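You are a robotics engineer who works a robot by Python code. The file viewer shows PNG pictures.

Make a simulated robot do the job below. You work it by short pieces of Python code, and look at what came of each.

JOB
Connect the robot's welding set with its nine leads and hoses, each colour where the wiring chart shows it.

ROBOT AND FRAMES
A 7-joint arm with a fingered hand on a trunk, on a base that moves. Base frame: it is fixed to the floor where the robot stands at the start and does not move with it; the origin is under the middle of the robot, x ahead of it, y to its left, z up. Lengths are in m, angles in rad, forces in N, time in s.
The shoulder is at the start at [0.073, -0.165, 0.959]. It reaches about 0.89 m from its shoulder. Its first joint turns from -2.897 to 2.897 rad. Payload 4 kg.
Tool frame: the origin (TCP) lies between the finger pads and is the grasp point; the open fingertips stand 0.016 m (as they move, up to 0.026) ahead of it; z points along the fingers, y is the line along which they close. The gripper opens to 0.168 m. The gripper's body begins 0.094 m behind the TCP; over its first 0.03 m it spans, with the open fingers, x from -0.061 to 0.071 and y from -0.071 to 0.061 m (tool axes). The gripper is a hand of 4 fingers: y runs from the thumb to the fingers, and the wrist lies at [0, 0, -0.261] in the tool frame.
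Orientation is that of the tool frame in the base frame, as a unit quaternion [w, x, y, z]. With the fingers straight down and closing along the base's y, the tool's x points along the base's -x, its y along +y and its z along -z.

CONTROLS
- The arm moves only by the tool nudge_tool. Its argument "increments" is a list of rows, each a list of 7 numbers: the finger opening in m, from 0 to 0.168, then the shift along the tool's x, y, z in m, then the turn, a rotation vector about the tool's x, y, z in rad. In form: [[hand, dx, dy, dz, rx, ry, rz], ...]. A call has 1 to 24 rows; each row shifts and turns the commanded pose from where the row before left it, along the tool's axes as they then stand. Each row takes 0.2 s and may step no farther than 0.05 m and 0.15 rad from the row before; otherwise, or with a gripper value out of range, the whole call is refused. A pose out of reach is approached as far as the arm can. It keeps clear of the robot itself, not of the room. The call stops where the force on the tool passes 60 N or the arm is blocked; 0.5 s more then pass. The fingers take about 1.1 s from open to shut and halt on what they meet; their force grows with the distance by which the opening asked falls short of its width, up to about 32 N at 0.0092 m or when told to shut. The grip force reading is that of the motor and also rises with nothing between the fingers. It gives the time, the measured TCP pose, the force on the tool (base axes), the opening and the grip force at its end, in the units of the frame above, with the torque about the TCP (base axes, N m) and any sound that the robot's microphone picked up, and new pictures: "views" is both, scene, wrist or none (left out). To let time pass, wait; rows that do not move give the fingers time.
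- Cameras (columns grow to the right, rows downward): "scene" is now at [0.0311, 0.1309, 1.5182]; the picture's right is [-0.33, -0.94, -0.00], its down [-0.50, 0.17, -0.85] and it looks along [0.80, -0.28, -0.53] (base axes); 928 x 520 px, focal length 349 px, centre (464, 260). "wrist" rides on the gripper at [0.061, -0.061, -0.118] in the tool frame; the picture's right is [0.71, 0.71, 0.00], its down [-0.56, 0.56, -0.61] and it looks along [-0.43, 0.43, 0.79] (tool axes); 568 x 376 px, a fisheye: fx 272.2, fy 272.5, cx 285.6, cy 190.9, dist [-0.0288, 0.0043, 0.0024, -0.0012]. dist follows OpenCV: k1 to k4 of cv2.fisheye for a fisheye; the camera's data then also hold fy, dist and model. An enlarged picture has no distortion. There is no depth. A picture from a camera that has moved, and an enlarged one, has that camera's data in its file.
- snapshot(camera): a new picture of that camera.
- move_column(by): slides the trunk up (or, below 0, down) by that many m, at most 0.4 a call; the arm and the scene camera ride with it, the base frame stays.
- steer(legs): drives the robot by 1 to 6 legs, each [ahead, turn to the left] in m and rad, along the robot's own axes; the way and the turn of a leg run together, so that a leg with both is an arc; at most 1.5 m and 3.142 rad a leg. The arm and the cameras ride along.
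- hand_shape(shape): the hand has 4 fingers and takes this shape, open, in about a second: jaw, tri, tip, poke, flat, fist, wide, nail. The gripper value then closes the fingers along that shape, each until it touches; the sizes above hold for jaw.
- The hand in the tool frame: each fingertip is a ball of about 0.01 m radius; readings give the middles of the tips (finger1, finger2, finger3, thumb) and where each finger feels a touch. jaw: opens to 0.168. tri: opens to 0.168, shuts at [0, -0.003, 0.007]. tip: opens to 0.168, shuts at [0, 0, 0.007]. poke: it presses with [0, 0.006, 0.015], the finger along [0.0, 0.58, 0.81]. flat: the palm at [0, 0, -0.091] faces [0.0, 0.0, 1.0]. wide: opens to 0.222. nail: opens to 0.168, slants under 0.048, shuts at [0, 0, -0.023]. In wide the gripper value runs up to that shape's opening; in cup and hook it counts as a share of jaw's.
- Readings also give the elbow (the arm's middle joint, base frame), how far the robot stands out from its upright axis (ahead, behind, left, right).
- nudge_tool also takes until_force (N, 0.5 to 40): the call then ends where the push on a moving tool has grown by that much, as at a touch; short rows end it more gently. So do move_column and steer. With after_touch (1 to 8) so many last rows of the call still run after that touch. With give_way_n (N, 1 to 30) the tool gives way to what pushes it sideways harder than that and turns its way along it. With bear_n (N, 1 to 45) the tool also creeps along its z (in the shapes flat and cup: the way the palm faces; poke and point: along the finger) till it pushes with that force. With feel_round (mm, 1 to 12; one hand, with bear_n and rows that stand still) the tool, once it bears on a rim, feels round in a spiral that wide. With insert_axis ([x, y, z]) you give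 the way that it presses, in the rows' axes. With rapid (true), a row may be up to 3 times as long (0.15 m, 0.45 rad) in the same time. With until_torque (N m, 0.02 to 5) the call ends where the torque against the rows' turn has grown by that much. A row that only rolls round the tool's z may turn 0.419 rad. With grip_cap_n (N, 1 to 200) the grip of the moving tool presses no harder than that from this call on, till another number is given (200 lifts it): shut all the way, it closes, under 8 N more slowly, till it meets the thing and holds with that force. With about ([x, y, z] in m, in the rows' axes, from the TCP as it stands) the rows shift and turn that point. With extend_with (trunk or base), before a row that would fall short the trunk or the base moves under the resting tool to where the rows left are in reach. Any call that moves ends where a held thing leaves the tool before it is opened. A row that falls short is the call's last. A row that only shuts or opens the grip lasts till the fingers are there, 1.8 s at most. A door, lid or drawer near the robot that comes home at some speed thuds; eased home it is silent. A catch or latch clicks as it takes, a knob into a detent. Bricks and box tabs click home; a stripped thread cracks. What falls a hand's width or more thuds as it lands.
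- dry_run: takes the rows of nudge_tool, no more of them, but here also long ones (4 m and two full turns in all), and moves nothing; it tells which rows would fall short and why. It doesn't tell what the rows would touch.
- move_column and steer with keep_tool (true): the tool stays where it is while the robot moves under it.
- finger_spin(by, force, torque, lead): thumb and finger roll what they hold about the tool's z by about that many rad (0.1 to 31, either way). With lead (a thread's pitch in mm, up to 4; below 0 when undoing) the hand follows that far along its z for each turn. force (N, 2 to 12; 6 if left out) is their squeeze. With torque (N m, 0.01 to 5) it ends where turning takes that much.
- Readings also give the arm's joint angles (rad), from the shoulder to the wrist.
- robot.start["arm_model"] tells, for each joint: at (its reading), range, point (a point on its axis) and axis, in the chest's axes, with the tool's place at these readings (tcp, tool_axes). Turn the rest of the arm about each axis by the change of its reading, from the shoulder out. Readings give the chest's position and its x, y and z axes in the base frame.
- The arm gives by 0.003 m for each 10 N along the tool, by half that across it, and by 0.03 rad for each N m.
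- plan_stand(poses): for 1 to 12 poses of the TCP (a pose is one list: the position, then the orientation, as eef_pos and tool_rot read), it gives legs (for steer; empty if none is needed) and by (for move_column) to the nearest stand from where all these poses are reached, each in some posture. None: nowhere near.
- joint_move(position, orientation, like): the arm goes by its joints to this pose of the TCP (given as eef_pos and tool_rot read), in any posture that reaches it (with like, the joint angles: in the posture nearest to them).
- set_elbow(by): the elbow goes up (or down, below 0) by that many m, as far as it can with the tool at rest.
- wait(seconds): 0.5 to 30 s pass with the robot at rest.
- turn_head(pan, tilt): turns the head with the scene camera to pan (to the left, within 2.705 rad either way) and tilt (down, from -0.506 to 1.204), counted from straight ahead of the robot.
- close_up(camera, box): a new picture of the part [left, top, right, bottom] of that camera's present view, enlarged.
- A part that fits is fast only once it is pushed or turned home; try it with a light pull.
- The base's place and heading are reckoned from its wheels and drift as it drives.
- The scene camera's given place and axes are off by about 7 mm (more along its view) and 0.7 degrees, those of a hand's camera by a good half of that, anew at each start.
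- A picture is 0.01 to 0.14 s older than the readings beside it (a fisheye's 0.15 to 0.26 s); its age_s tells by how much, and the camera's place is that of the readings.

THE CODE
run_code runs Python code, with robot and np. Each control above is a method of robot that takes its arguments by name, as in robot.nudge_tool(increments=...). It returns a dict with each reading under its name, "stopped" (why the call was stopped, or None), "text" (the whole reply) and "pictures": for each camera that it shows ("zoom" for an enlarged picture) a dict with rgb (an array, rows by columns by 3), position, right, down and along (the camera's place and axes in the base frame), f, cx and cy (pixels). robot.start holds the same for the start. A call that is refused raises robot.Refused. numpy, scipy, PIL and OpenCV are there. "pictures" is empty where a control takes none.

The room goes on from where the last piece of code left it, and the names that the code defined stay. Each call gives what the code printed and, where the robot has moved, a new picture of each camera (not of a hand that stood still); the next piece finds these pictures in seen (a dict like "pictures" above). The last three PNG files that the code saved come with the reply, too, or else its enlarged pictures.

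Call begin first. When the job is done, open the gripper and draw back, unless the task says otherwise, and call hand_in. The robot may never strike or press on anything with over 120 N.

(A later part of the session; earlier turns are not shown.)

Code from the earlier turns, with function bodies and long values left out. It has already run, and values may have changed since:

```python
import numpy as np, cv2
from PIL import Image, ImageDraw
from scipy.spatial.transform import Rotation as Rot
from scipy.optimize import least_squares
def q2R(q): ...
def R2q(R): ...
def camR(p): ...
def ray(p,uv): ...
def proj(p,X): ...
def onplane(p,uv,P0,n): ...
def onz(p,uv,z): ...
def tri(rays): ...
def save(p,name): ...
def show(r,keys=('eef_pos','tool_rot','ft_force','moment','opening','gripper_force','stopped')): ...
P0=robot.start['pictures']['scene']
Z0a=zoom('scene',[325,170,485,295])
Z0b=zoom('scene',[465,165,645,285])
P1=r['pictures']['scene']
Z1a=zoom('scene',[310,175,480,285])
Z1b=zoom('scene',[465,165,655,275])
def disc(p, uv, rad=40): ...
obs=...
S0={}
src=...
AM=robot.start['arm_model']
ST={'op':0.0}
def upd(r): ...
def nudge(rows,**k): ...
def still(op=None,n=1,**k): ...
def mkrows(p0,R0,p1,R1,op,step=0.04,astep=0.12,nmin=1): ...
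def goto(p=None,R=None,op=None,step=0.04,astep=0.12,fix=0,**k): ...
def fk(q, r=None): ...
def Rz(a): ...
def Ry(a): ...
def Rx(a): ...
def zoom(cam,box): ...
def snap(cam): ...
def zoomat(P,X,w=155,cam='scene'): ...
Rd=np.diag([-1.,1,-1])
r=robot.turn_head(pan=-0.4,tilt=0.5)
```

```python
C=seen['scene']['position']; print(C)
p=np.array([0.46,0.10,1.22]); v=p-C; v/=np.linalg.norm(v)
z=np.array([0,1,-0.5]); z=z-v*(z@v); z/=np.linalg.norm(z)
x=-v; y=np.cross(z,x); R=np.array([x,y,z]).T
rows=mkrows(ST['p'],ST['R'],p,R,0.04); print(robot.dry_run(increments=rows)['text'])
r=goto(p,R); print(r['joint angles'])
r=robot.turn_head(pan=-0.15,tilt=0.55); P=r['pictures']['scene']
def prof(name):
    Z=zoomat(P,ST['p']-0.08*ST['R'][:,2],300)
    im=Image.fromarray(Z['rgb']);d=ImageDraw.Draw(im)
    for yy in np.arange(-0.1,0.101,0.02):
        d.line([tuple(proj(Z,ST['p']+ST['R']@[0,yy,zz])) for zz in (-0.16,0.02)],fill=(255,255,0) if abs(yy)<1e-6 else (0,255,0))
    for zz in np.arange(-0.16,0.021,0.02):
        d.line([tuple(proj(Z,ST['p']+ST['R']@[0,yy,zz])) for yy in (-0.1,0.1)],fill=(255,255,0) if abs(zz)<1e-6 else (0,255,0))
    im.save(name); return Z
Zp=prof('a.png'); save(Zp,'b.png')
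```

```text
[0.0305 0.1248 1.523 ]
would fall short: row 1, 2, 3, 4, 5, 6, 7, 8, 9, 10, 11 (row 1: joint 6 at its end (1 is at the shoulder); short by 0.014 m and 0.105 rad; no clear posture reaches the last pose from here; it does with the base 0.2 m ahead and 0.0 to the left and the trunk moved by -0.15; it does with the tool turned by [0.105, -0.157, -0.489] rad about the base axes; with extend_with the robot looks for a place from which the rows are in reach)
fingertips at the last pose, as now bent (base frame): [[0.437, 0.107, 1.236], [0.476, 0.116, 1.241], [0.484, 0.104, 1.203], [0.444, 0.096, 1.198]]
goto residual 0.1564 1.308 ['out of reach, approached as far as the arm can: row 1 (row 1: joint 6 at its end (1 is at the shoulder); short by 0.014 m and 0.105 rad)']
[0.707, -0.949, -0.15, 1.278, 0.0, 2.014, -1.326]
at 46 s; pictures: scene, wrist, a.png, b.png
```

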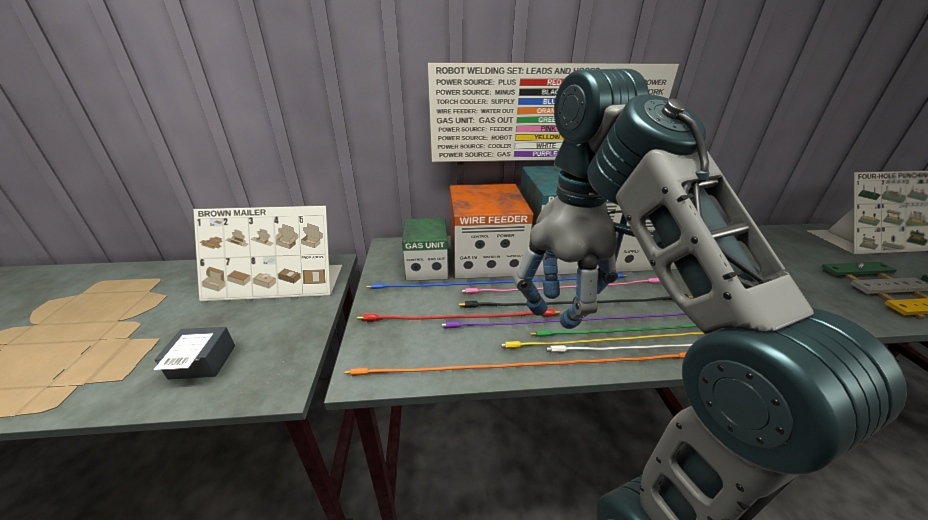

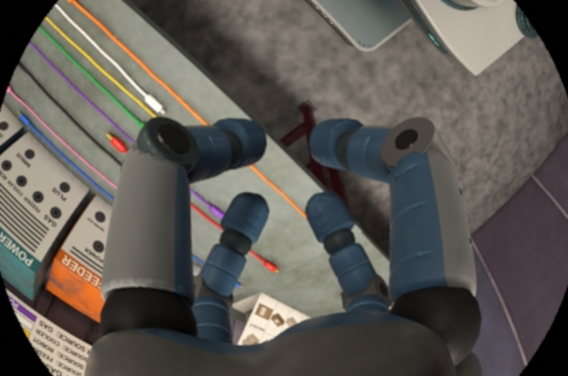

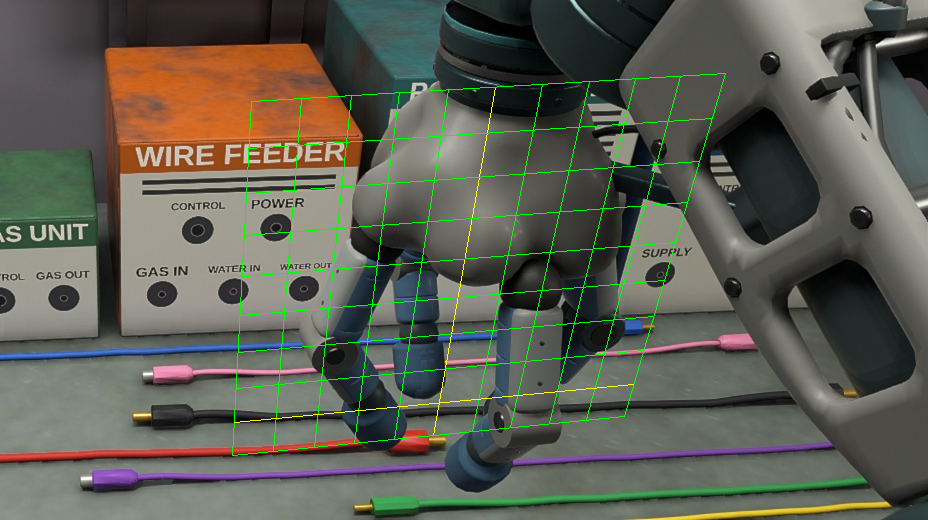

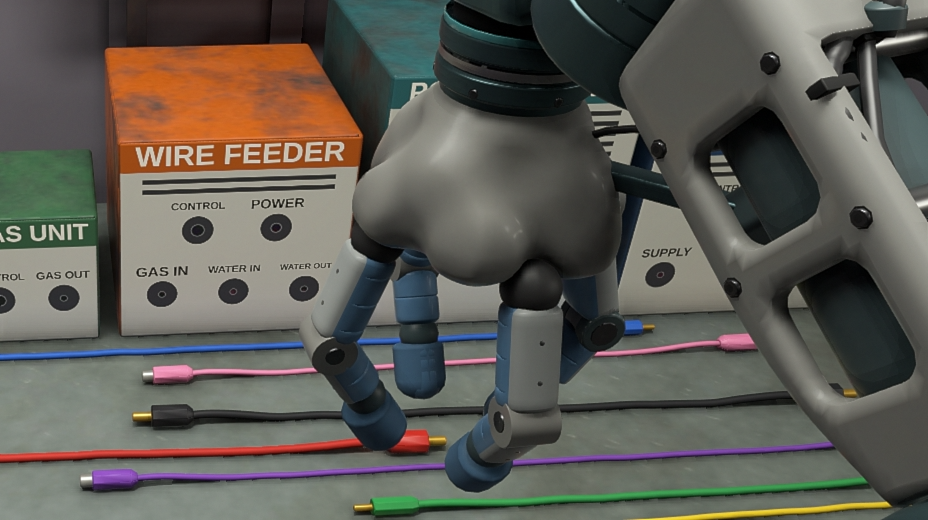

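```python
src = r'''
LO=np.array(AM['range'])[:,0];HI=np.array(AM['range'])[:,1]
def Rtool(az,th,el=0.0):
    # plug axis azimuth az, tilt th from vertical, camera on the upper side; el = plug's elevation
    a=np.array([1.,0,0]);up=np.array([0,0,1.]);s=np.array([0,1.,0])
    z=a*np.sin(th)-up*np.cos(th);u=a*np.cos(th)+up*np.sin(th)
    return Rz(az)@Ry(-el)@np.array([(u-s)/2**.5,(-u-s)/2**.5,z]).T
def ik(p,R,q0,w=0.002,marg=0.05):
    # p,R in chest axes
    def f(q):
        _,t,Rr=fk(q); return np.r_[(t-p)*10,Rot.from_matrix(R.T@Rr).as_rotvec(),w*(q-q0)]
    s=least_squares(f,np.clip(q0,LO+marg+1e-3,HI-marg-1e-3),bounds=(LO+marg,HI-marg),max_nfev=60)
    return s.x,np.linalg.norm(s.fun[:6])
'''
open('h3.py','w').write(src); exec(src)
r=ST['r']; pts,t,Rr=fk(r['joint angles']); print(t+r['chest position'],r['eef_pos'])
th=np.radians(45)
# frame: table normal = +x, origin at j1 axis ; table z=0.85
import time;t0=time.time()
for cz in (1.1,):
  for nm,az,dist,zz in (('ins',0,0.70,0.905),('insHi',0,0.7,0.985),('pickL near',np.pi/2,0.38,0.865),('pickL far',np.pi/2,0.62,0.865),('pickR near',-np.pi/2,0.38,0.865),('pickR far',-np.pi/2,0.62,0.865)):
    for y in (-0.5,-0.35,-0.2,0,0.2,0.35,0.5):
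        best=None
        for j1 in (-1.2,0,1.2):
            q0=np.array([j1,-j1-np.arctan2(y,dist),0.3,1.2,0,1.0,np.clip(2.356-az,-3,2.8)])
            q,e=ik(np.array([dist+0.06,y,zz-cz]),Rtool(az,th),q0)
            m=np.minimum(q-LO,HI-q).min()
            if e<0.01 and (best is None or m>best[1]): best=(q,m)
        print(nm,y,None if best is None else (best[0].round(2),round(best[1],2)))
print(time.time()-t0)
```

```text
[ 0.4187 -0.0502  1.1976] [0.4195, -0.0494, 1.1973]
ins -0.5 None
ins -0.35 (array([ 0.21,  0.6 ,  0.93,  1.3 , -0.56,  0.27,  1.88]), np.float64(0.9))
ins -0.2 (array([-0.76,  1.5 ,  1.06,  1.04, -0.54,  0.36,  1.98]), np.float64(0.85))
ins 0 (array([-1.15,  1.52,  0.9 ,  1.34, -0.26,  0.15,  2.13]), np.float64(0.83))
ins 0.2 (array([-1.26,  1.16,  0.87,  1.39,  0.07,  0.1 ,  2.42]), np.float64(0.58))
ins 0.35 (array([-1.21,  0.76,  0.99,  1.15,  0.32,  0.25,  2.6 ]), np.float64(0.4))
ins 0.5 None
insHi -0.5 None
insHi -0.35 (array([ 0.25,  0.56,  0.77,  1.27, -0.59,  0.42,  1.99]), np.float64(0.87))
insHi -0.2 (array([-0.71,  1.47,  0.9 ,  1.05, -0.58,  0.49,  2.07]), np.float64(0.89))
insHi 0 (array([-1.12,  1.49,  0.72,  1.34, -0.27,  0.31,  2.18]), np.float64(0.83))
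insHi 0.2 (array([-1.24,  1.13,  0.7 ,  1.39,  0.08,  0.28,  2.41]), np.float64(0.59))
insHi 0.35 (array([-1.18,  0.72,  0.84,  1.13,  0.35,  0.41,  2.55]), np.float64(0.45))
insHi 0.5 None
pickL near -0.5 None
pickL near -0.35 None
pickL near -0.2 (array([ 0.4 ,  0.7 ,  0.84,  1.74, -0.89,  1.15,  0.4 ]), np.float64(0.58))
pickL near 0 (array([ 1.45, -1.24,  0.77,  1.91, -0.89,  0.47,  0.99]), np.float64(0.58))
pickL near 0.2 (array([ 1.43, -1.77,  0.83,  1.72, -0.75,  0.2 ,  1.43]), np.float64(0.58))
pickL near 0.35 (array([ 1.22, -1.91,  0.97,  1.4 , -0.59,  0.17,  1.76]), np.float64(0.44))
pickL near 0.5 (array([ 0.13, -1.05,  0.79,  1.76, -0.44, -0.07,  1.83]), np.float64(0.81))
pickL far -0.5 None
pickL far -0.35 None
pickL far -0.2 None
pickL far 0 (array([ 0.4 ,  0.01,  1.33,  0.74, -1.42,  0.85,  1.61]), np.float64(0.05))
pickL far 0.2 (array([ 0.13, -0.07,  1.05,  1.28, -0.99,  0.57,  1.39]), np.float64(0.47))
pickL far 0.35 (array([-0.02, -0.2 ,  1.13,  1.1 , -0.89,  0.48,  1.62]), np.float64(0.57))
pickL far 0.5 None
pickR near -0.5 (array([-0.82,  1.78,  1.17,  0.97,  0.44,  0.29,  2.68]), np.float64(0.32))
pickR near -0.35 (array([-1.29,  1.97,  1.  ,  1.33,  0.6 ,  0.21,  2.93]), np.float64(0.07))
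pickR near -0.2 None
pickR near 0 (array([-2.27,  2.  ,  1.41,  0.57,  1.41,  0.81,  2.95]), np.float64(0.05))
pickR near 0.2 None
pickR near 0.35 None
pickR near 0.5 None
pickR far -0.5 None
pickR far -0.35 (array([-0.33,  0.65,  1.31,  0.73,  0.91,  0.56,  2.89]), np.float64(0.12))
pickR far -0.2 (array([-0.67,  0.78,  1.32,  0.72,  1.07,  0.64,  2.95]), np.float64(0.05))
pickR far 0 None
pickR far 0.2 None
pickR far 0.35 None
pickR far 0.5 None
17.3166241645813
at 46 s; pictures: none, as the robot has not moved
```

```python
print(onz(P0,(643,462),0), onz(P1,(700,500),0))
r=upd(robot.move_column(by=0.06))
A=robot.turn_head(pan=0.3,tilt=1.15)['pictures']['scene']; save(A,'a.png')
B=robot.turn_head(pan=1.7,tilt=0.9)['pictures']['scene']; save(B,'b.png')
Cc=robot.turn_head(pan=-1.2,tilt=0.9)['pictures']['scene']
```

```text
[ 0.5419 -0.8581  0.    ] [ 0.583  -0.9602  0.    ]
at 54 s; pictures: scene, wrist, a.png, b.png
```

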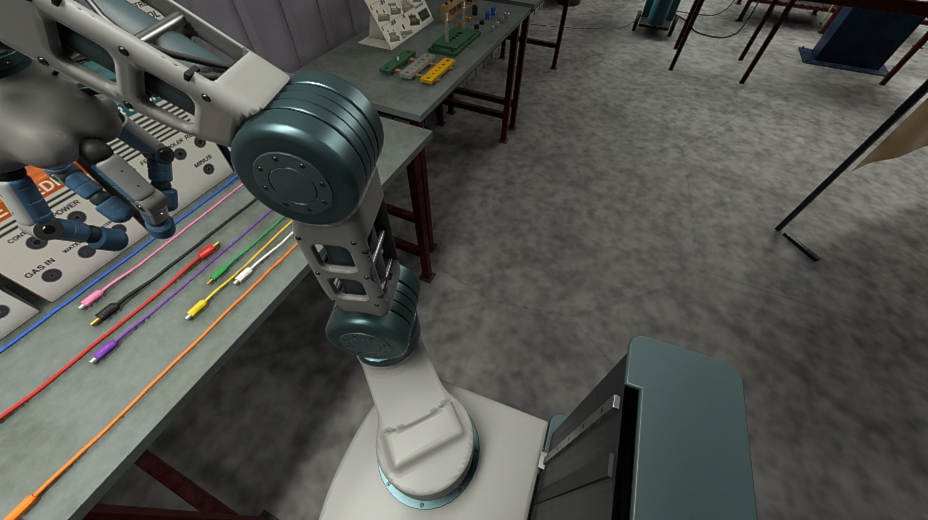

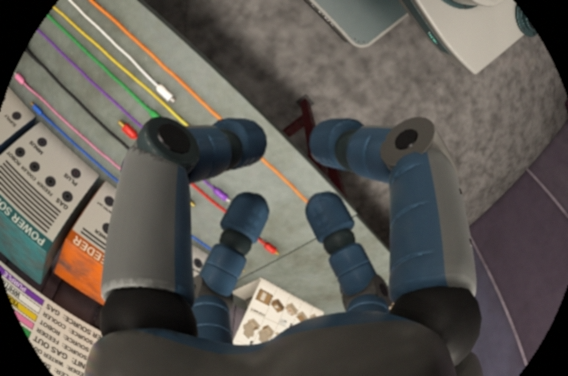

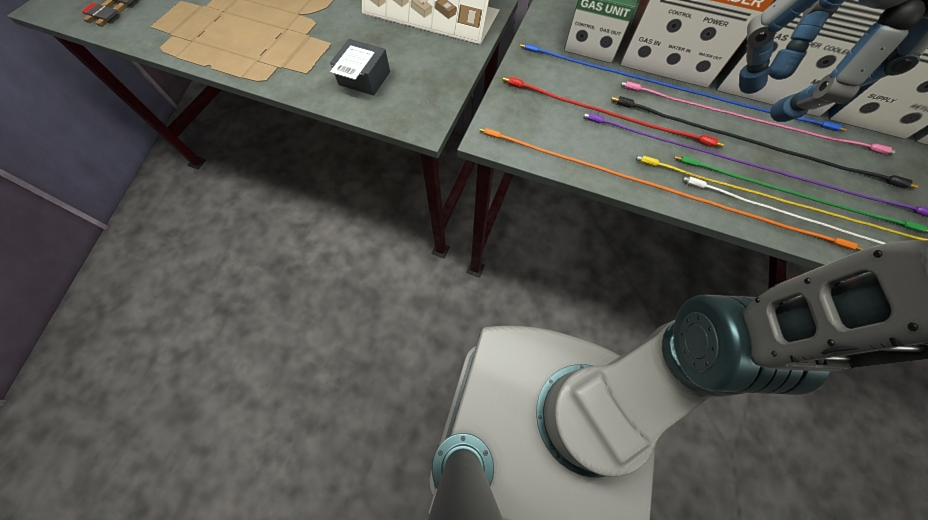

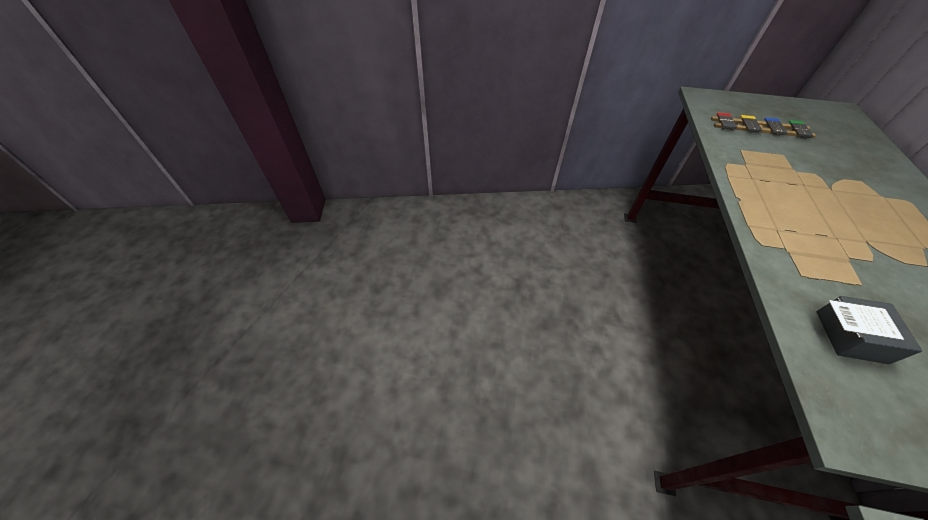

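```python
print(onz(A,(476,273),0),onz(A,(441,254),0),onz(A,(458,152),0.85),onz(A,(483,327),0.87),onz(A,(620,355),0.87))
r=upd(robot.steer(legs=[[0.245,0],[0,1.4998]])); print(r['text'])
A=robot.turn_head(pan=-1.57,tilt=1.15)['pictures']['scene']; save(A,'a.png')
P=robot.turn_head(pan=-1.8,tilt=0.65)['pictures']['scene']
```

```text
[0.6098 0.3113 0.    ] [0.6549 0.5014 0.    ] [0.5687 0.3736 0.85  ] [0.1604 0.1934 0.87  ] [ 0.1852 -0.0627  0.87  ]
t: 59.1
eef_pos: [0.3354, 0.4108, 1.2571]
tool_rot: [-0.002, -0.669, 0.743, 0.003]
ft_force: [0.4, -1.0, 0.5]
moment: [0.01, 0.02, 0.02]
opening: 0.0395
gripper_force: 0.1
shape: jaw
fingertips: [[0.0287, 0.0002, 0.0062], [-0.0004, 0.0295, 0.0054], [-0.0289, 0.0003, 0.0062], [0.0003, -0.029, 0.0071]]
joint angles: [0.749, -1.005, -0.136, 1.269, 0.016, 2.005, -1.326]
elbow: [0.3715, 0.1705, 1.3631]
trunk travel left (down, up): [-0.583, 0.007]
robot x, y, heading: [0.2411, -0.0017, 1.465]
stands out: [0.495, 0.255, 0.267, 0.267]
chest position: [0.2415, 0.0011, 1.0993]
chest axes: [[0.1042, 0.9946, 0.0], [-0.9946, 0.1042, 0.0001], [0.0001, 0.0, 1.0]]
head pan, tilt: [-1.201, 0.899]
at 62 s; pictures: scene, wrist, a.png
```

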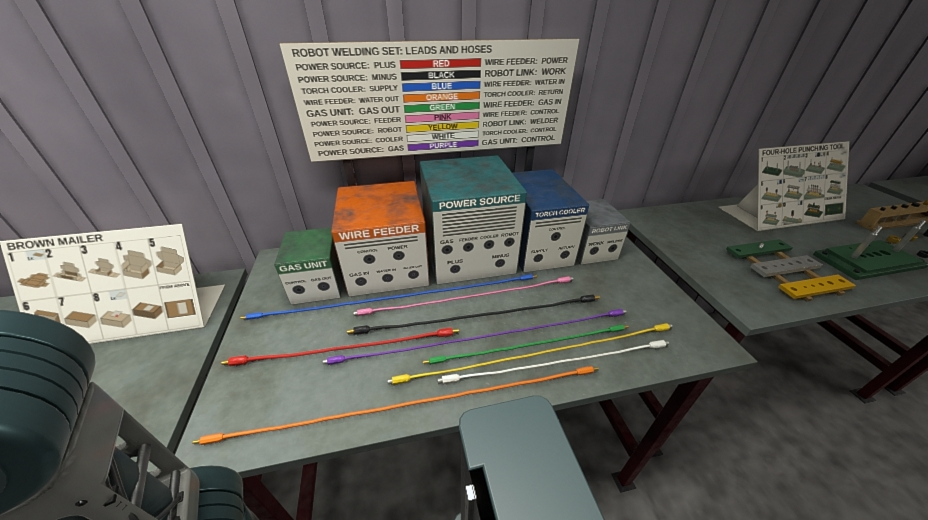

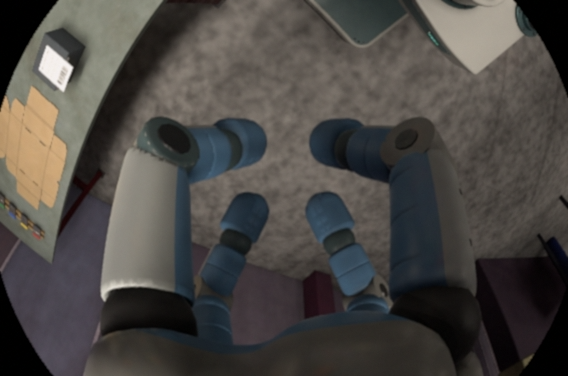

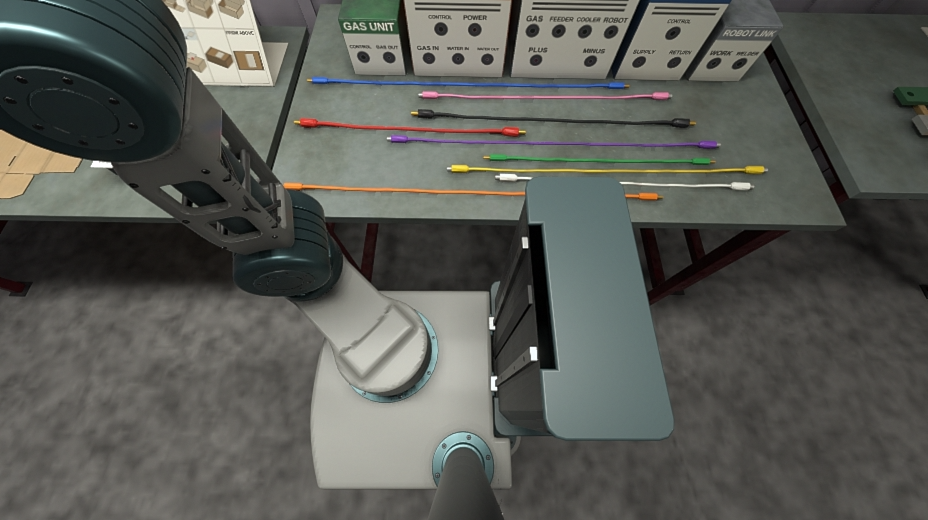

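```python
src = r'''
from scipy import ndimage as ndi
def projN(p,X):
    c=(np.array(X,float)-p['position'])@camR(p)
    if p.get('model')=='fisheye':
        r=np.hypot(c[...,0],c[...,1]); t=np.arctan2(r,c[...,2]); k=p['dist']; td=t*(1+k[0]*t**2+k[1]*t**4+k[2]*t**6+k[3]*t**8)
        return np.stack([p['cx']+p['f']*td*c[...,0]/np.maximum(r,1e-9),p['cy']+p['fy']*td*c[...,1]/np.maximum(r,1e-9)],-1)
    return np.stack([p['cx']+p['f']*c[...,0]/c[...,2],p['cy']+p.get('fy',p['f'])*c[...,1]/c[...,2]],-1)
def rect(p,O,ex,ey,hw,hh,res):
    # picture of the plane O + a*ex + b*ey ; a to the right, b downward; pixel centres at +0.5
    a=(np.arange(int(2*hw/res))+.5)*res-hw; b=(np.arange(int(2*hh/res))+.5)*res-hh
    X=np.array(O)+a[None,:,None]*np.array(ex)+b[:,None,None]*np.array(ey)
    uv=(projN(p,X)-0.5).astype(np.float32)
    return cv2.remap(p['rgb'],uv[...,0],uv[...,1],cv2.INTER_CUBIC,borderValue=(255,0,255))
TF={'o':np.array([0.988,0.0,0.0]),'yaw':-0.071}
def T2B(X): return TF['o']+Rz(TF['yaw'])@np.array(X,float)
def B2T(X): return Rz(-TF['yaw'])@(np.array(X,float)-TF['o'])
def find_socket(p,Xb,search=0.012,res=0.0004):
    Rt=Rz(TF['yaw']); ex=-Rt[:,1]; ey=np.array([0,0,-1.])
    c=camR(p).T@(Xb-p['position'])
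    if c[2]<0.03: return None
    uv=proj(p,Xb); H,W=p['rgb'].shape[:2]
    if not(0<uv[0]<W and 0<uv[1]<H): return None
    hw=search+0.022
    I=rect(p,Xb,ex,ey,hw,hw,res); g=I.astype(np.float32).mean(2)
    n=int(0.0215/res); yy,xx=np.mgrid[-n:n+1,-n:n+1]*res; rr=np.hypot(xx,yy)
    ki=((rr>0.009)&(rr<0.0155)).astype(np.float32); ko=((rr>0.0175)&(rr<0.0205)).astype(np.float32)
    sc=cv2.matchTemplate(g,ko/ko.sum()-ki/ki.sum(),cv2.TM_CCORR)
    j,i=np.unravel_index(sc.argmax(),sc.shape); c0=np.array([i+n,j+n],float)
    ang=np.linspace(0,2*np.pi,72,endpoint=False); rs=np.arange(0.012,0.021,0.0001)/res
    D=np.c_[np.cos(ang),np.sin(ang)]
    pr=ndi.map_coordinates(g,[c0[1]+D[:,1,None]*rs,c0[0]+D[:,0,None]*rs],order=1)
    lo=np.median(pr[:,:15]);hi=np.median(pr[:,-15:])
    if hi-lo<25 or hi<1.6*lo: return None
    pts=[]
    for k in range(72):
        l,h=pr[k,:12].mean(),pr[k,-12:].mean()
        if abs(l-lo)>0.25*(hi-lo) or abs(h-hi)>0.3*(hi-lo): continue
        m=(l+h)/2; ii=np.argmax(pr[k]>m)
        if ii<1: continue
        t=(m-pr[k,ii-1])/(pr[k,ii]-pr[k,ii-1]); pts.append(c0+D[k]*(rs[ii-1]+t*(rs[1]-rs[0])))
    if len(pts)<40: return None
    pts=np.array(pts)
    s=least_squares(lambda x:np.linalg.norm(pts-x[:2],axis=1)-x[2],[*c0,0.0165/res],loss='soft_l1',f_scale=0.3)
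    e=np.percentile(np.abs(s.fun),85)*res
    if e>0.0007: return None
    ab=(s.x[:2]+.5)*res-hw; X=Xb+ab[0]*ex+ab[1]*ey
    return dict(uv=proj(p,X),X=X,rad=s.x[2]*res,e=e,n=len(pts))
def meta(p): return {k:v for k,v in p.items() if k!='rgb'}
'''
open('h4.py','w').write(src); exec(src)
SK={k:B2T(v) for k,v in S0.items()}
for k in SK: print(k,SK[k])
for k in SK: SK[k][0]=0
Zs=[zoomat(P,T2B([0,y,0.94]),175) for y in (0.0,-0.35,-0.67)]
for Z in Zs:
    for k in SK:
        f=find_socket(Z,T2B(SK[k]),search=0.028)
        if f: print(k,B2T(f['X'])-SK[k],round(f['rad'],4),round(f['e'],5),f['n'])
save(rect(P,T2B([0,-0.3,0.98]),-Rz(TF['yaw'])[:,1],[0,0,-1],0.6,0.16,0.001),'a.png')
```

```text
GU_CONTROL [-0.0002  0.1645  0.9088]
GU_GASOUT [0.0001 0.0972 0.9086]
WF_CONTROL [-0.0015 -0.0424  0.9849]
WF_POWER [-0.0015 -0.1236  0.9848]
WF_GASIN [ 0.0001 -0.0066  0.9084]
WF_WATERIN [ 0.0002 -0.0828  0.9082]
WF_WATEROUT [ 0.0001 -0.159   0.9081]
PS_GAS [-0.0015 -0.2623  0.9847]
PS_FEEDER [-0.0015 -0.3251  0.9846]
PS_COOLER [-0.0015 -0.3879  0.9844]
PS_ROBOT [-0.0016 -0.4504  0.9844]
PS_PLUS [ 0.0001 -0.2856  0.9079]
PS_MINUS [-0.0002 -0.4272  0.9079]
TC_CONTROL [-0.0016 -0.5987  0.9839]
TC_SUPPLY [-0.0003 -0.5533  0.9078]
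TC_RETURN [-0.0003 -0.6442  0.9076]
RL_WORK [-0.0005 -0.7467  0.9077]
RL_WELDER [-0.0004 -0.8131  0.9075]
GU_GASOUT [-0.      0.0295  0.0079] 0.0159 0.00035 72
PS_FEEDER [ 0.      0.0261 -0.0093] 0.0165 0.00032 72
PS_COOLER [-0.      0.0244 -0.0116] 0.0166 0.0003 72
PS_ROBOT [-0.      0.0218 -0.014 ] 0.0166 0.00033 72
PS_ROBOT [-0.      0.0218 -0.014 ] 0.0166 0.00033 72
RL_WELDER [ 0.      0.0033 -0.0303] 0.0172 0.00041 72
at 62 s; pictures: a.png
```

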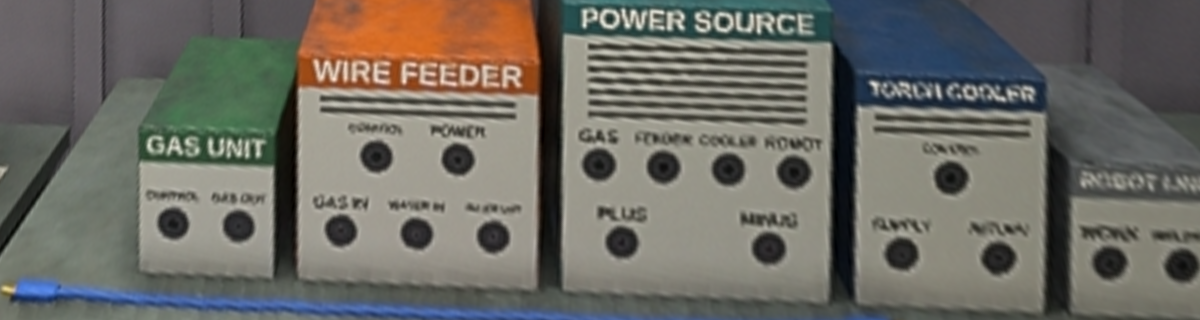

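```python
src = r'''
def fitTF(obs):
    # obs: list of (pic, name, uv)
    def f(x):
        R=Rz(x[2]); o=np.array([x[0],x[1],0]); out=[]
        for p,k,uv in obs:
            X=o+R@SK[k]; out+=list((proj(p,X)-uv)/p['f']*np.linalg.norm(X-p['position']))
        return np.array(out)
    s=least_squares(f,[*TF['o'][:2],TF['yaw']],loss='soft_l1',f_scale=0.001)
    TF['o']=np.array([s.x[0],s.x[1],0]);TF['yaw']=s.x[2]
    return np.sqrt((s.fun**2).mean())
def collect(pics,search=0.012):
    obs=[]
    for Z in pics:
        for k in SK:
            f=find_socket(Z,T2B(SK[k]),search=search)
            if f and abs(f['rad']-0.0165)<0.0012: obs.append((Z,k,f['uv']))
    return obs
'''
open('h5.py','w').write(src); exec(src)
print(fitTF([(P,'GU_CONTROL',np.array([299,289.5])),(P,'PS_PLUS',np.array([455.5,268.5])),(P,'RL_WELDER',np.array([611,252.5])),(P,'WF_CONTROL',np.array([369,258.5]))]),TF)
ob=collect(Zs); print(len(ob),fitTF(ob),TF)
for Z,k,uv in ob: print(k,B2T(onplane(Z,uv,TF['o'],Rz(TF['yaw'])[:,0]))-SK[k])
print('robot in table frame',B2T(ST['r']['chest position']),np.arctan2(ST['r']['chest axes'][0][1],ST['r']['chest axes'][0][0])-TF['yaw'])
```

```text
0.00629303632187306 {'o': array([ 0.989 , -0.0342,  0.    ]), 'yaw': np.float64(-0.11873572917761419)}
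25 0.00033139032763364486 {'o': array([ 0.9867, -0.0343,  0.    ]), 'yaw': np.float64(-0.1211292166507551)}
GU_CONTROL [ 0.     -0.0003  0.0002]
GU_GASOUT [ 0.     -0.0002  0.0004]
WF_CONTROL [ 0.     -0.0001 -0.0007]
WF_POWER [-0.     -0.0001 -0.0007]
WF_GASIN [ 0.     -0.      0.0004]
WF_WATERIN [0.     0.0001 0.0005]
WF_WATEROUT [-0.      0.0002  0.0005]
WF_POWER [ 0.     -0.0001 -0.0007]
WF_WATERIN [0.     0.0001 0.0004]
WF_WATEROUT [-0.      0.0002  0.0004]
PS_GAS [ 0.     -0.0002 -0.0007]
PS_FEEDER [ 0.     -0.0002 -0.0007]
PS_COOLER [-0.     -0.0003 -0.0006]
PS_ROBOT [ 0.     -0.0004 -0.0007]
PS_PLUS [0.     0.0003 0.0004]
PS_MINUS [-0.      0.0003  0.0002]
TC_SUPPLY [0.     0.0004 0.0003]
PS_COOLER [-0.     -0.0003 -0.0006]
PS_ROBOT [ 0.     -0.0004 -0.0007]
PS_MINUS [0.     0.0003 0.0003]
TC_CONTROL [ 0.     -0.0005 -0.0006]
TC_SUPPLY [-0.      0.0003  0.0003]
TC_RETURN [-0.      0.0004  0.0003]
RL_WORK [0.     0.0003 0.0002]
RL_WELDER [0.     0.0004 0.0003]
robot in table frame [-0.744  -0.0549  1.0993] 1.5875406018702893
at 62 s; pictures: none, as the robot has not moved
```

```python
src = r'''
def chest():
    r=ST['r']; return np.array(r['chest position']),np.array(r['chest axes']).T
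def RT(az,th,el=0.0): return Rz(TF['yaw'])@Rtool(az,th,el)
def ikB(p,R,q0=None,**k):
    c,Rc=chest(); q0=np.array(ST['r']['joint angles']) if q0 is None else np.array(q0,float)
    return ik(Rc.T@(p-c),Rc.T@R,q0,**k)
def jmove(p,R,like=None):
    k={} if like is None else {'like':[float(x) for x in like]}
    return upd(robot.joint_move(position=[float(x) for x in p],orientation=R2q(R),**k))
def head_to(Xb):
    c,Rc=chest(); v=Rc.T@(np.array(Xb)-c)-np.array([0.0,0.135,0.48])
    r=upd(robot.turn_head(pan=float(np.arctan2(v[1],v[0])),tilt=float(np.clip(np.arctan2(-v[2],np.hypot(v[0],v[1])),-0.5,1.2))))
    return r['pictures']['scene']
def where():
    r=ST['r']; Rl=Rz(-TF['yaw'])@ST['R']; z=Rl[:,2]
    print('tcp T',B2T(ST['p']),'zaxis',z.round(3),'q',r['joint angles'],'F',(Rz(-TF['yaw'])@r['ft_force']).round(1),'op',r['opening'],r['gripper_force'],'chestT',B2T(r['chest position']).round(3))
'''
open('h6.py','w').write(src); exec(src)
Cs=[robot.turn_head(pan=pn,tilt=tl)['pictures']['scene'] for pn,tl in ((-1.8,0.65),)]
CAL=[('scene',Z,k,uv) for Z,k,uv in ob]
for pn,tl in ((-1.3,0.35),(-2.3,0.4),(-1.4,1.05),(-2.2,1.0)):
    P=robot.turn_head(pan=pn,tilt=tl)['pictures']['scene']
    o=collect([zoomat(P,T2B([0,y,0.94]),200) for y in (0.0,-0.35,-0.67)],0.02); print(len(o))
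    CAL+=[('scene',Z,k,uv) for Z,k,uv in o]
p=T2B([-0.25,0.1,1.12]);R=RT(0,np.radians(60))
q,e=ikB(p,R,[0.9,0.5,0.3,1.5,0,0.5,2.3]);print(q,e)
r=jmove(p,R,q); where()
P=head_to(T2B([-0.1,0,0.95]))
```

```text
21
24
22
27
[ 0.5928  1.365  -0.4599  2.5156 -0.3195  0.0659  2.1863] 1.8087884749711853e-05
tcp T [-0.2509  0.0998  1.1206] zaxis [ 0.864 -0.004 -0.503] q [0.511, 1.454, -0.403, 2.471, -0.323, 0.059, 2.18] F [-0.6  0.  -0.4] op 0.0395 0.1 chestT [-0.744 -0.055  1.099]
at 75 s; pictures: scene, wrist, 079_zoom.png, 080_zoom.png, 081_zoom.png
```

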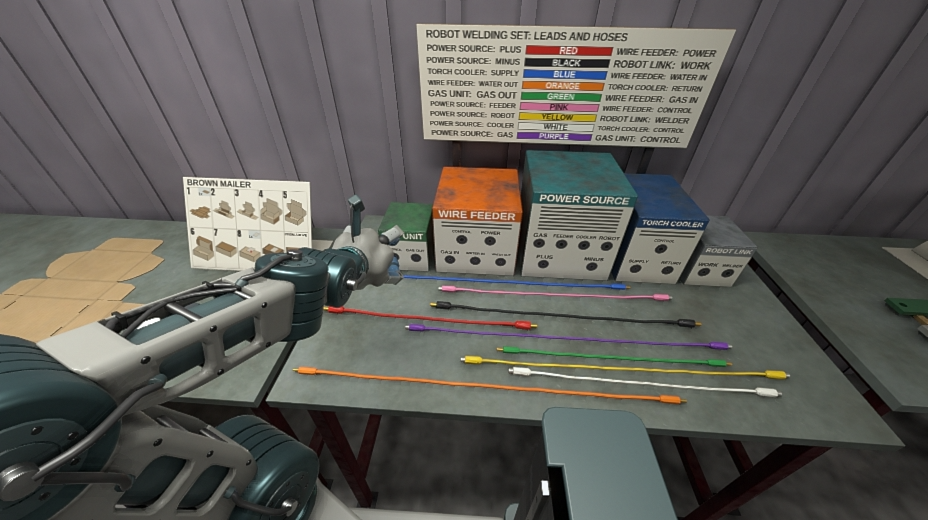

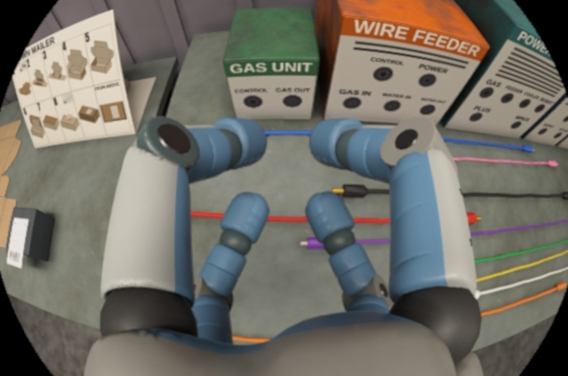

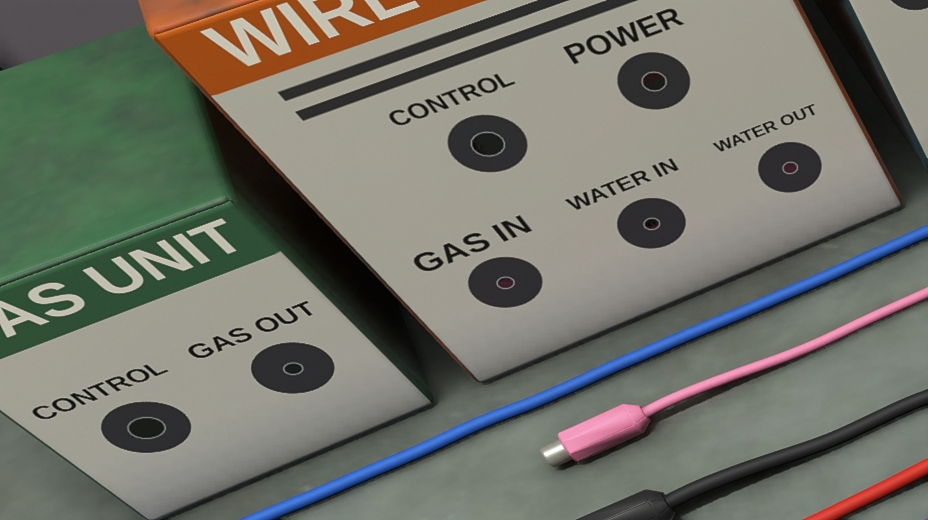

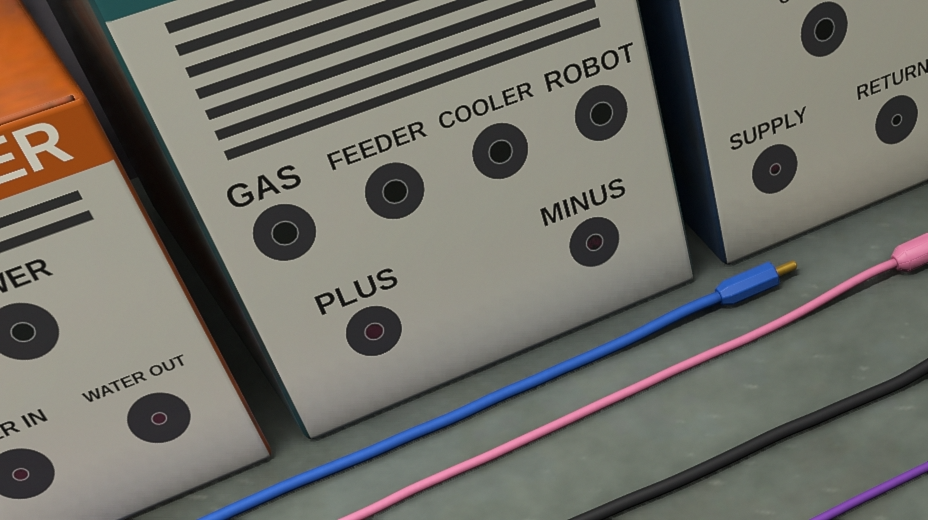

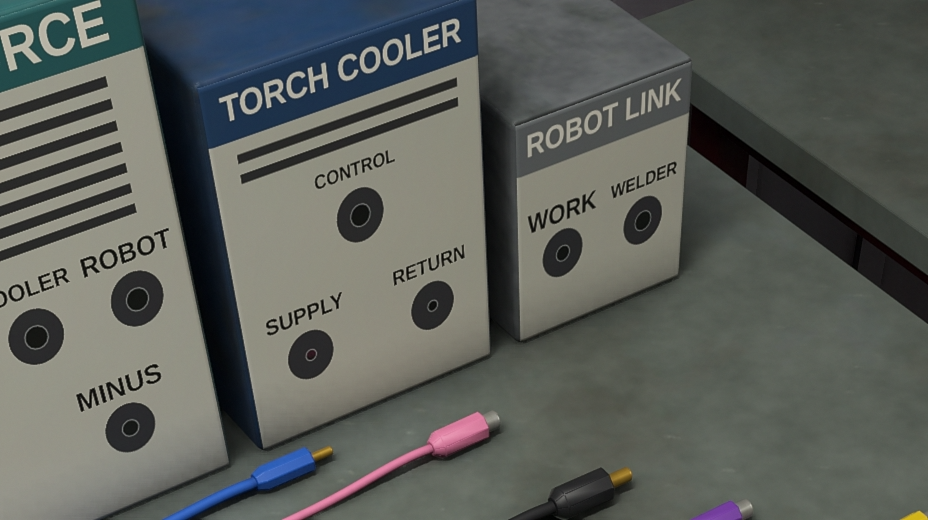

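```python
def wviews():
    W=snap('wrist'); Z=zoom('wrist',[170,0,400,152])
    o=collect([W,Z],0.015); return W,Z,o
WP=[]
for (x,y,z,az,th,roll) in [(-0.14,0.1,1.0,0,55,0),(-0.13,0.0,0.98,0,70,0),(-0.13,-0.08,1.03,-25,65,0),(-0.15,-0.15,1.0,25,60,0),(-0.10,-0.2,1.0,0,45,0),(-0.2,-0.2,1.08,0,70,-40),(-0.13,-0.25,1.0,-15,62,-25),(-0.13,-0.1,1.0,0,62,20)]:
    R=RT(np.radians(az),np.radians(th))@Rz(np.radians(roll))
    r=goto(T2B([x,y,z]),R); still(n=2); where()
    W,Z,o=wviews(); print(len(o)); CAL+=[('wrist',Z_,k,uv) for Z_,k,uv in o]; WP.append((W,Z,ST['p'].copy(),ST['R'].copy()))
    print('   cam in tool',ST['R'].T@(W['position']-ST['p']), np.mean([B2T(onplane(Z_,uv,TF['o'],Rz(TF['yaw'])[:,0]))-SK[k] for Z_,k,uv in o],0) if o else None)
save(Z,'a.png')
```

```text
tcp T [-0.1399  0.0986  1.0001] zaxis [ 0.822  0.    -0.569] q [0.529, 1.262, 0.26, 2.183, -0.173, -0.253, 2.194] F [ 0.5 -0.1 -0.5] op 0.0395 0.1 chestT [-0.744 -0.055  1.099]
10
   cam in tool [ 0.0612 -0.0607 -0.1182] [ 0.     -0.0123 -0.0114]
tcp T [-0.1285  0.0009  0.9801] zaxis [ 0.94  -0.005 -0.342] q [0.723, 1.496, 0.532, 2.258, -0.759, -0.641, 1.597] F [0.4 0.9 0.7] op 0.0395 0.0 chestT [-0.744 -0.055  1.099]
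10
   cam in tool [ 0.061  -0.0623 -0.1186] [ 0.     -0.0112 -0.0091]
tcp T [-0.1298 -0.0798  1.0299] zaxis [ 0.822 -0.38  -0.424] q [0.648, 1.297, 0.318, 2.133, 0.077, -0.438, 2.421] F [-1.5  0.2  0.1] op 0.0395 0.0 chestT [-0.744 -0.055  1.099]
18
   cam in tool [ 0.061  -0.0618 -0.1177] [-0.     -0.0088 -0.0099]
tcp T [-0.1501 -0.1504  0.9985] zaxis [ 0.786  0.369 -0.497] q [1.333, 1.34, 0.62, 1.822, -1.133, 0.293, 1.431] F [ 1.  -0.1 -1. ] op 0.0395 0.0 chestT [-0.744 -0.055  1.099]
17
   cam in tool [ 0.062  -0.0612 -0.1176] [ 0.     -0.006  -0.0089]
tcp T [-0.0986 -0.1993  1.0002] zaxis [ 0.701 -0.001 -0.713] q [1.222, 1.171, 0.494, 1.684, -0.56, 0.311, 1.911] F [-0.6  0.9  0.7] op 0.0395 0.1 chestT [-0.744 -0.055  1.099]
19
   cam in tool [ 0.0609 -0.0604 -0.1183] [ 0.     -0.0049 -0.0124]
tcp T [-0.2028 -0.1991  1.0791] zaxis [ 0.942 -0.001 -0.336] q [1.15, 1.735, 0.344, 2.115, -1.136, 0.014, 0.81] F [-0.1  0.5 -0.2] op 0.0395 0.0 chestT [-0.744 -0.055  1.099]
17
   cam in tool [ 0.0628 -0.0618 -0.1189] [ 0.     -0.0044 -0.0096]
goto residual 0.0043 0.005 []
tcp T [-0.1273 -0.2515  1.0028] zaxis [ 0.854 -0.224 -0.47 ] q [1.15, 1.384, 0.501, 1.944, -0.613, -0.223, 1.395] F [ 0.4 -0.2 -0.9] op 0.0395 0.1 chestT [-0.744 -0.055  1.099]
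16
   cam in tool [ 0.0608 -0.0625 -0.119 ] [-0.     -0.0054 -0.0096]
tcp T [-0.1293 -0.0987  0.9986] zaxis [ 0.881 -0.003 -0.473] q [1.018, 1.395, 0.393, 2.18, -0.731, -0.253, 2.018] F [0.1 0.6 0.2] op 0.0395 0.0 chestT [-0.744 -0.055  1.099]
12
   cam in tool [ 0.0615 -0.0621 -0.1197] [-0.     -0.0066 -0.0092]
at 91 s; pictures: scene, wrist, a.png
```

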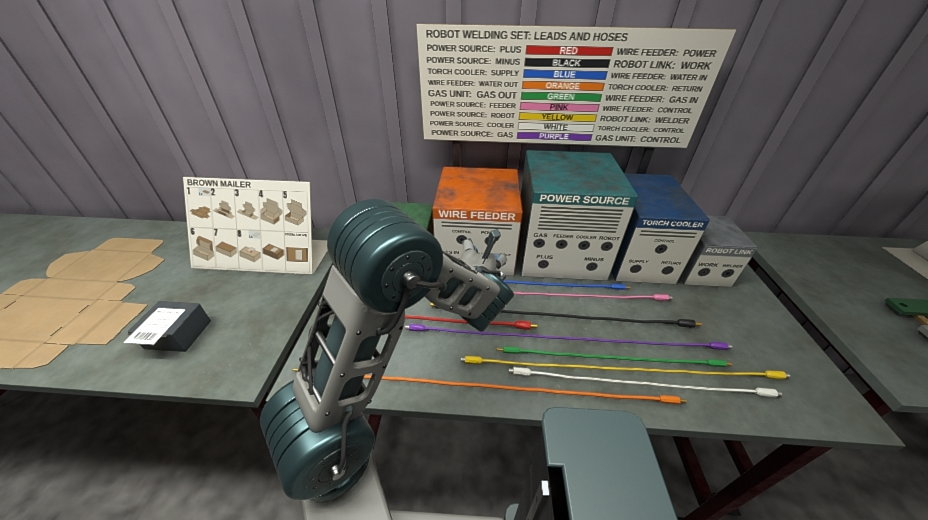

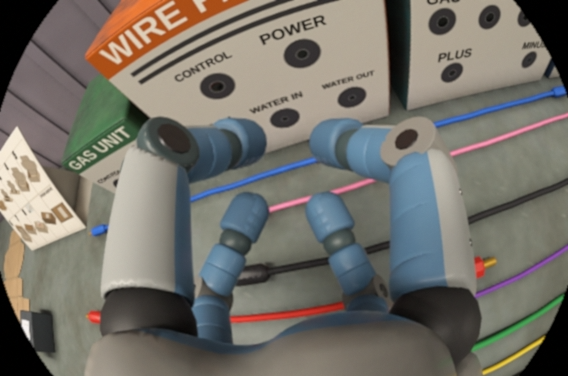

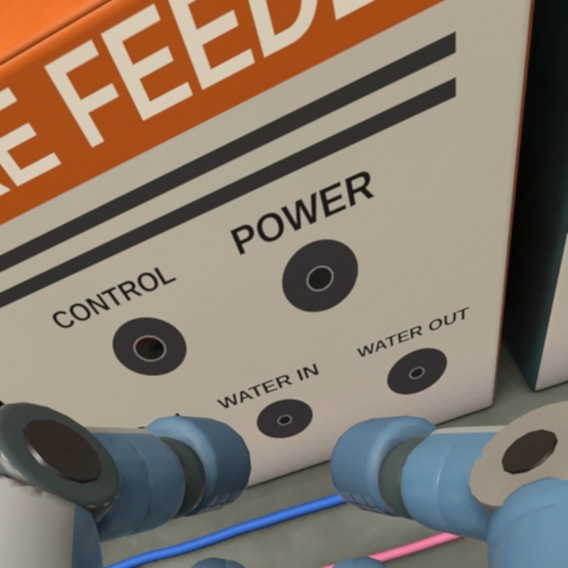

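```python
par={}
for W,Z,_,_ in WP: par[id(W)]=camR(W); par[id(Z)]=camR(W)
OB=[(c,1,Z,k,uv,par.get(id(Z),camR(Z))) for c,Z,k,uv in CAL]
TF1=dict(TF); TF.update(o=np.array([0.988,0,0.]),yaw=-0.071)
o=collect([Z0a,Z0b,Z1a,Z1b]); print(len(o)); TF.update(TF1)
OB+=[('scene',0,Z,k,uv,camR(Z)) for Z,k,uv in o]
names=list(SK); hi={k:SK[k][2]>0.95 for k in SK}
rays_=[ray(Z,uv) for c,s,Z,k,uv,Rp in OB]
def unpack(x): return dict(scene=x[0:6],wrist=x[6:12]),[x[12:15],x[15:18]],{k:np.array([0,x[20+i],x[19] if hi[k] else x[18]]) for i,k in enumerate(names)}
def f(x):
    M,F,S=unpack(x); out=[]
    dR={c:Rot.from_rotvec(M[c][3:]).as_matrix() for c in M}
    for (c,s,Z,k,uv,Rp),(o,d) in zip(OB,rays_):
        X=np.array([F[s][0],F[s][1],0])+Rz(F[s][2])@S[k]
        v=Rp.T@(X-o)-M[c][:3]; dd=dR[c]@(Rp.T@d)
        out.append(np.cross(v,dd))
    return np.r_[np.concatenate(out)/0.0003,x[0:3]/0.007,x[3:6]/0.012,x[6:9]/0.004,x[9:12]/0.007,(x[20+names.index('WF_GASIN')]+0.0066)/1e-5]
x0=np.r_[np.zeros(12),0.988,0,-0.071,TF['o'][0],TF['o'][1],TF['yaw'],0.908,0.984,[SK[k][1] for k in names]]
s=least_squares(f,x0,loss='soft_l1',x_scale=0.001); M,F,S=unpack(s.x)
print(M,F); print({k:S[k].round(4) for k in S})
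res=s.fun[:3*len(OB)].reshape(-1,3)*0.3
for c in ('scene','wrist'): print(c,np.sqrt((res[[o[0]==c for o in OB]]**2).sum(1).mean()),'mm')
cov=np.linalg.inv(s.jac.T@s.jac); print(np.sqrt(np.diag(cov))[:20])
```

```text
42
{'scene': array([-0.0027, -0.0026,  0.0146, -0.008 ,  0.0064, -0.0046]), 'wrist': array([-0.001 , -0.0024,  0.0046, -0.0007,  0.0025,  0.0003])} [array([ 0.9818, -0.0053, -0.0681]), array([ 0.9822, -0.0413, -0.1181])]
{'GU_CONTROL': array([0.    , 0.1614, 0.9029]), 'GU_GASOUT': array([0.    , 0.0953, 0.9029]), 'WF_CONTROL': array([ 0.    , -0.0415,  0.9781]), 'WF_POWER': array([ 0.    , -0.1216,  0.9781]), 'WF_GASIN': array([ 0.    , -0.0066,  0.9029]), 'WF_WATERIN': array([ 0.    , -0.0816,  0.9029]), 'WF_WATEROUT': array([ 0.    , -0.1566,  0.9029]), 'PS_GAS': array([ 0.    , -0.2586,  0.9781]), 'PS_FEEDER': array([ 0.    , -0.3208,  0.9781]), 'PS_COOLER': array([ 0.    , -0.3829,  0.9781]), 'PS_ROBOT': array([ 0.    , -0.4449,  0.9781]), 'PS_PLUS': array([ 0.    , -0.2816,  0.9029]), 'PS_MINUS': array([ 0.    , -0.4219,  0.9029]), 'TC_CONTROL': array([ 0.    , -0.592 ,  0.9781]), 'TC_SUPPLY': array([ 0.    , -0.5469,  0.9029]), 'TC_RETURN': array([ 0.    , -0.6371,  0.9029]), 'RL_WORK': array([ 0.    , -0.7391,  0.9029]), 'RL_WELDER': array([ 0.    , -0.8052,  0.9029])}
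scene 0.15833551734450949 mm
wrist 0.60509446756115 mm
[0.0002 0.0002 0.0001 0.0002 0.0002 0.0001 0.0002 0.0002 0.0001 0.0005 0.0004 0.0003 0.0003 0.0002 0.0004 0.0002 0.0001 0.0002 0.0002 0.0001]
at 91 s; pictures: none, as the robot has not moved
```

```python
for W,Z,_,_ in WP:
    for Q in (W,Z):
        idx=[i for i,o in enumerate(OB) if o[2] is Q]
        if idx: print(len(idx),res[idx].mean(0).round(2),res[idx].std(0).round(2),end=' | ')
    print()
MNT={k:v.copy() for k,v in M.items()}; SK={k:v.copy() for k,v in S.items()}
TF.update(o=np.array([F[1][0],F[1][1],0]),yaw=F[1][2])
src = r'''
def fixcam(p,cam,Rp=None):
    if p.get('fixed'): return p
    q=dict(p); Rp=camR(p) if Rp is None else Rp; m=MNT[cam]
    D=Rp@Rot.from_rotvec(m[3:]).as_matrix()@Rp.T; R=D@camR(p)
    q['position']=np.array(p['position'])+Rp@m[:3]; q['right'],q['down'],q['along']=R.T; q['fixed']=True; q['cam']=cam; q['Rp']=Rp
    return q
LASTW={}
def snap(cam):
    p=fixcam(robot.snapshot(camera=cam)['pictures'][cam],cam); LASTW[cam]=p; return p
def zoom(cam,box):
    z=robot.close_up(camera=cam,box=[int(round(b)) for b in box])['pictures']['zoom']
    if cam=='wrist': return fixcam(z,cam,LASTW['wrist']['Rp'])
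    return fixcam(z,cam)
def head_to(Xb):
    c,Rc=chest(); v=Rc.T@(np.array(Xb)-c)-np.array([0.0,0.135,0.48])
    r=upd(robot.turn_head(pan=float(np.clip(np.arctan2(v[1],v[0]),-2.7,2.7)),tilt=float(np.clip(np.arctan2(-v[2],np.hypot(v[0],v[1])),-0.5,1.2))))
    return fixcam(r['pictures']['scene'],'scene')
ZT=0.848
def top(p,cx,cy,hw,hh,res,z=None,grid=0.05,marks=()):
    # view from above in table frame: right = -y, up = +x
    z=ZT+0.009 if z is None else z; Rt=Rz(TF['yaw'])
    I=rect(p,T2B([cx,cy,z]),-Rt[:,1],-Rt[:,0],hw,hh,res)
    im=Image.fromarray(I); d=ImageDraw.Draw(im)
    px=lambda x,y:((cy-y+hw)/res,(cx-x+hh)/res)
    if grid:
        for y in np.arange(np.ceil((cy-hw)/grid),np.floor((cy+hw)/grid)+1)*grid:
            d.text((px(cx,y)[0]+1,0),'%.2f'%y,fill=(255,255,0))
            for x in np.arange(np.ceil((cx-hh)/grid),np.floor((cx+hh)/grid)+1)*grid:
                u,v=px(x,y); d.line([(u-2,v),(u+2,v)],fill=(0,255,255)); d.line([(u,v-2),(u,v+2)],fill=(0,255,255))
        for x in np.arange(np.ceil((cx-hh)/grid),np.floor((cx+hh)/grid)+1)*grid: d.text((0,px(x,cy)[1]-5),'%.2f'%x,fill=(255,255,0))
    for m in marks:
        u,v=px(m[0],m[1]); d.ellipse([u-3,v-3,u+3,v+3],outline=(255,0,255))
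    return np.array(im)
'''
open('h7.py','w').write(src); exec(src)
# table height from the units' lower corners
for Z,uv,s_ in ((Z1a,(374,470),0),(Z1a,(415,467),0),(Z1b,(411,438),0),(Z1b,(663,414),0)):
    Zf=fixcam(Z,'scene'); print(onplane(Zf,uv,[F[0][0],F[0][1],0],Rz(F[0][2])[:,0]))
r=goto(T2B([-0.25,0.2,1.1]),RT(np.radians(40),np.radians(45))); where()
P=head_to(T2B([-0.2,-0.2,0.85]))
save(top(P,-0.2,-0.28,0.72,0.28,0.001),'a.png')
```

```text
7 [-0.31  0.19  0.28] [0.07 0.08 0.18] | 3 [-0.44  0.37  0.2 ] [0.09 0.03 0.14] | 
8 [ 0.01 -0.4  -0.16] [0.08 0.36 0.18] | 2 [-0.16 -0.64 -0.21] [0.07 0.07 0.05] | 
13 [ 0.13 -0.35 -0.19] [0.15 0.18 0.12] | 5 [ 0.04 -0.22 -0.08] [0.12 0.09 0.07] | 
11 [0.03 0.56 0.04] [0.26 0.27 0.25] | 6 [-0.11  0.6   0.27] [0.1  0.12 0.07] | 
14 [-0.11  0.32  0.11] [0.07 0.37 0.08] | 5 [-0.23  0.36  0.13] [0.05 0.16 0.04] | 
11 [ 0.31 -0.17  0.04] [0.25 0.19 0.09] | 6 [ 0.35 -0.08  0.04] [0.18 0.19 0.04] | 
11 [-0.25  0.05  0.16] [0.33 0.39 0.36] | 5 [-0.43  0.23  0.15] [0.23 0.3  0.24] | 
8 [ 0.25 -0.53 -0.44] [0.14 0.41 0.13] | 4 [-0.03 -0.7  -0.28] [0.12 0.1  0.08] | 
[0.9859 0.0551 0.8514]
[0.9843 0.0313 0.8508]
[ 0.9491 -0.4848  0.8513]
[ 0.9356 -0.6834  0.8509]
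tcp T [-0.2514  0.1986  1.0982] zaxis [ 0.543  0.452 -0.707] q [0.721, 1.337, -0.171, 2.192, -0.86, 0.545, 1.866] F [ 0.6 -0.1  0.1] op 0.0395 0.1 chestT [-0.741 -0.045  1.099]
at 94 s; pictures: scene, wrist, a.png
```

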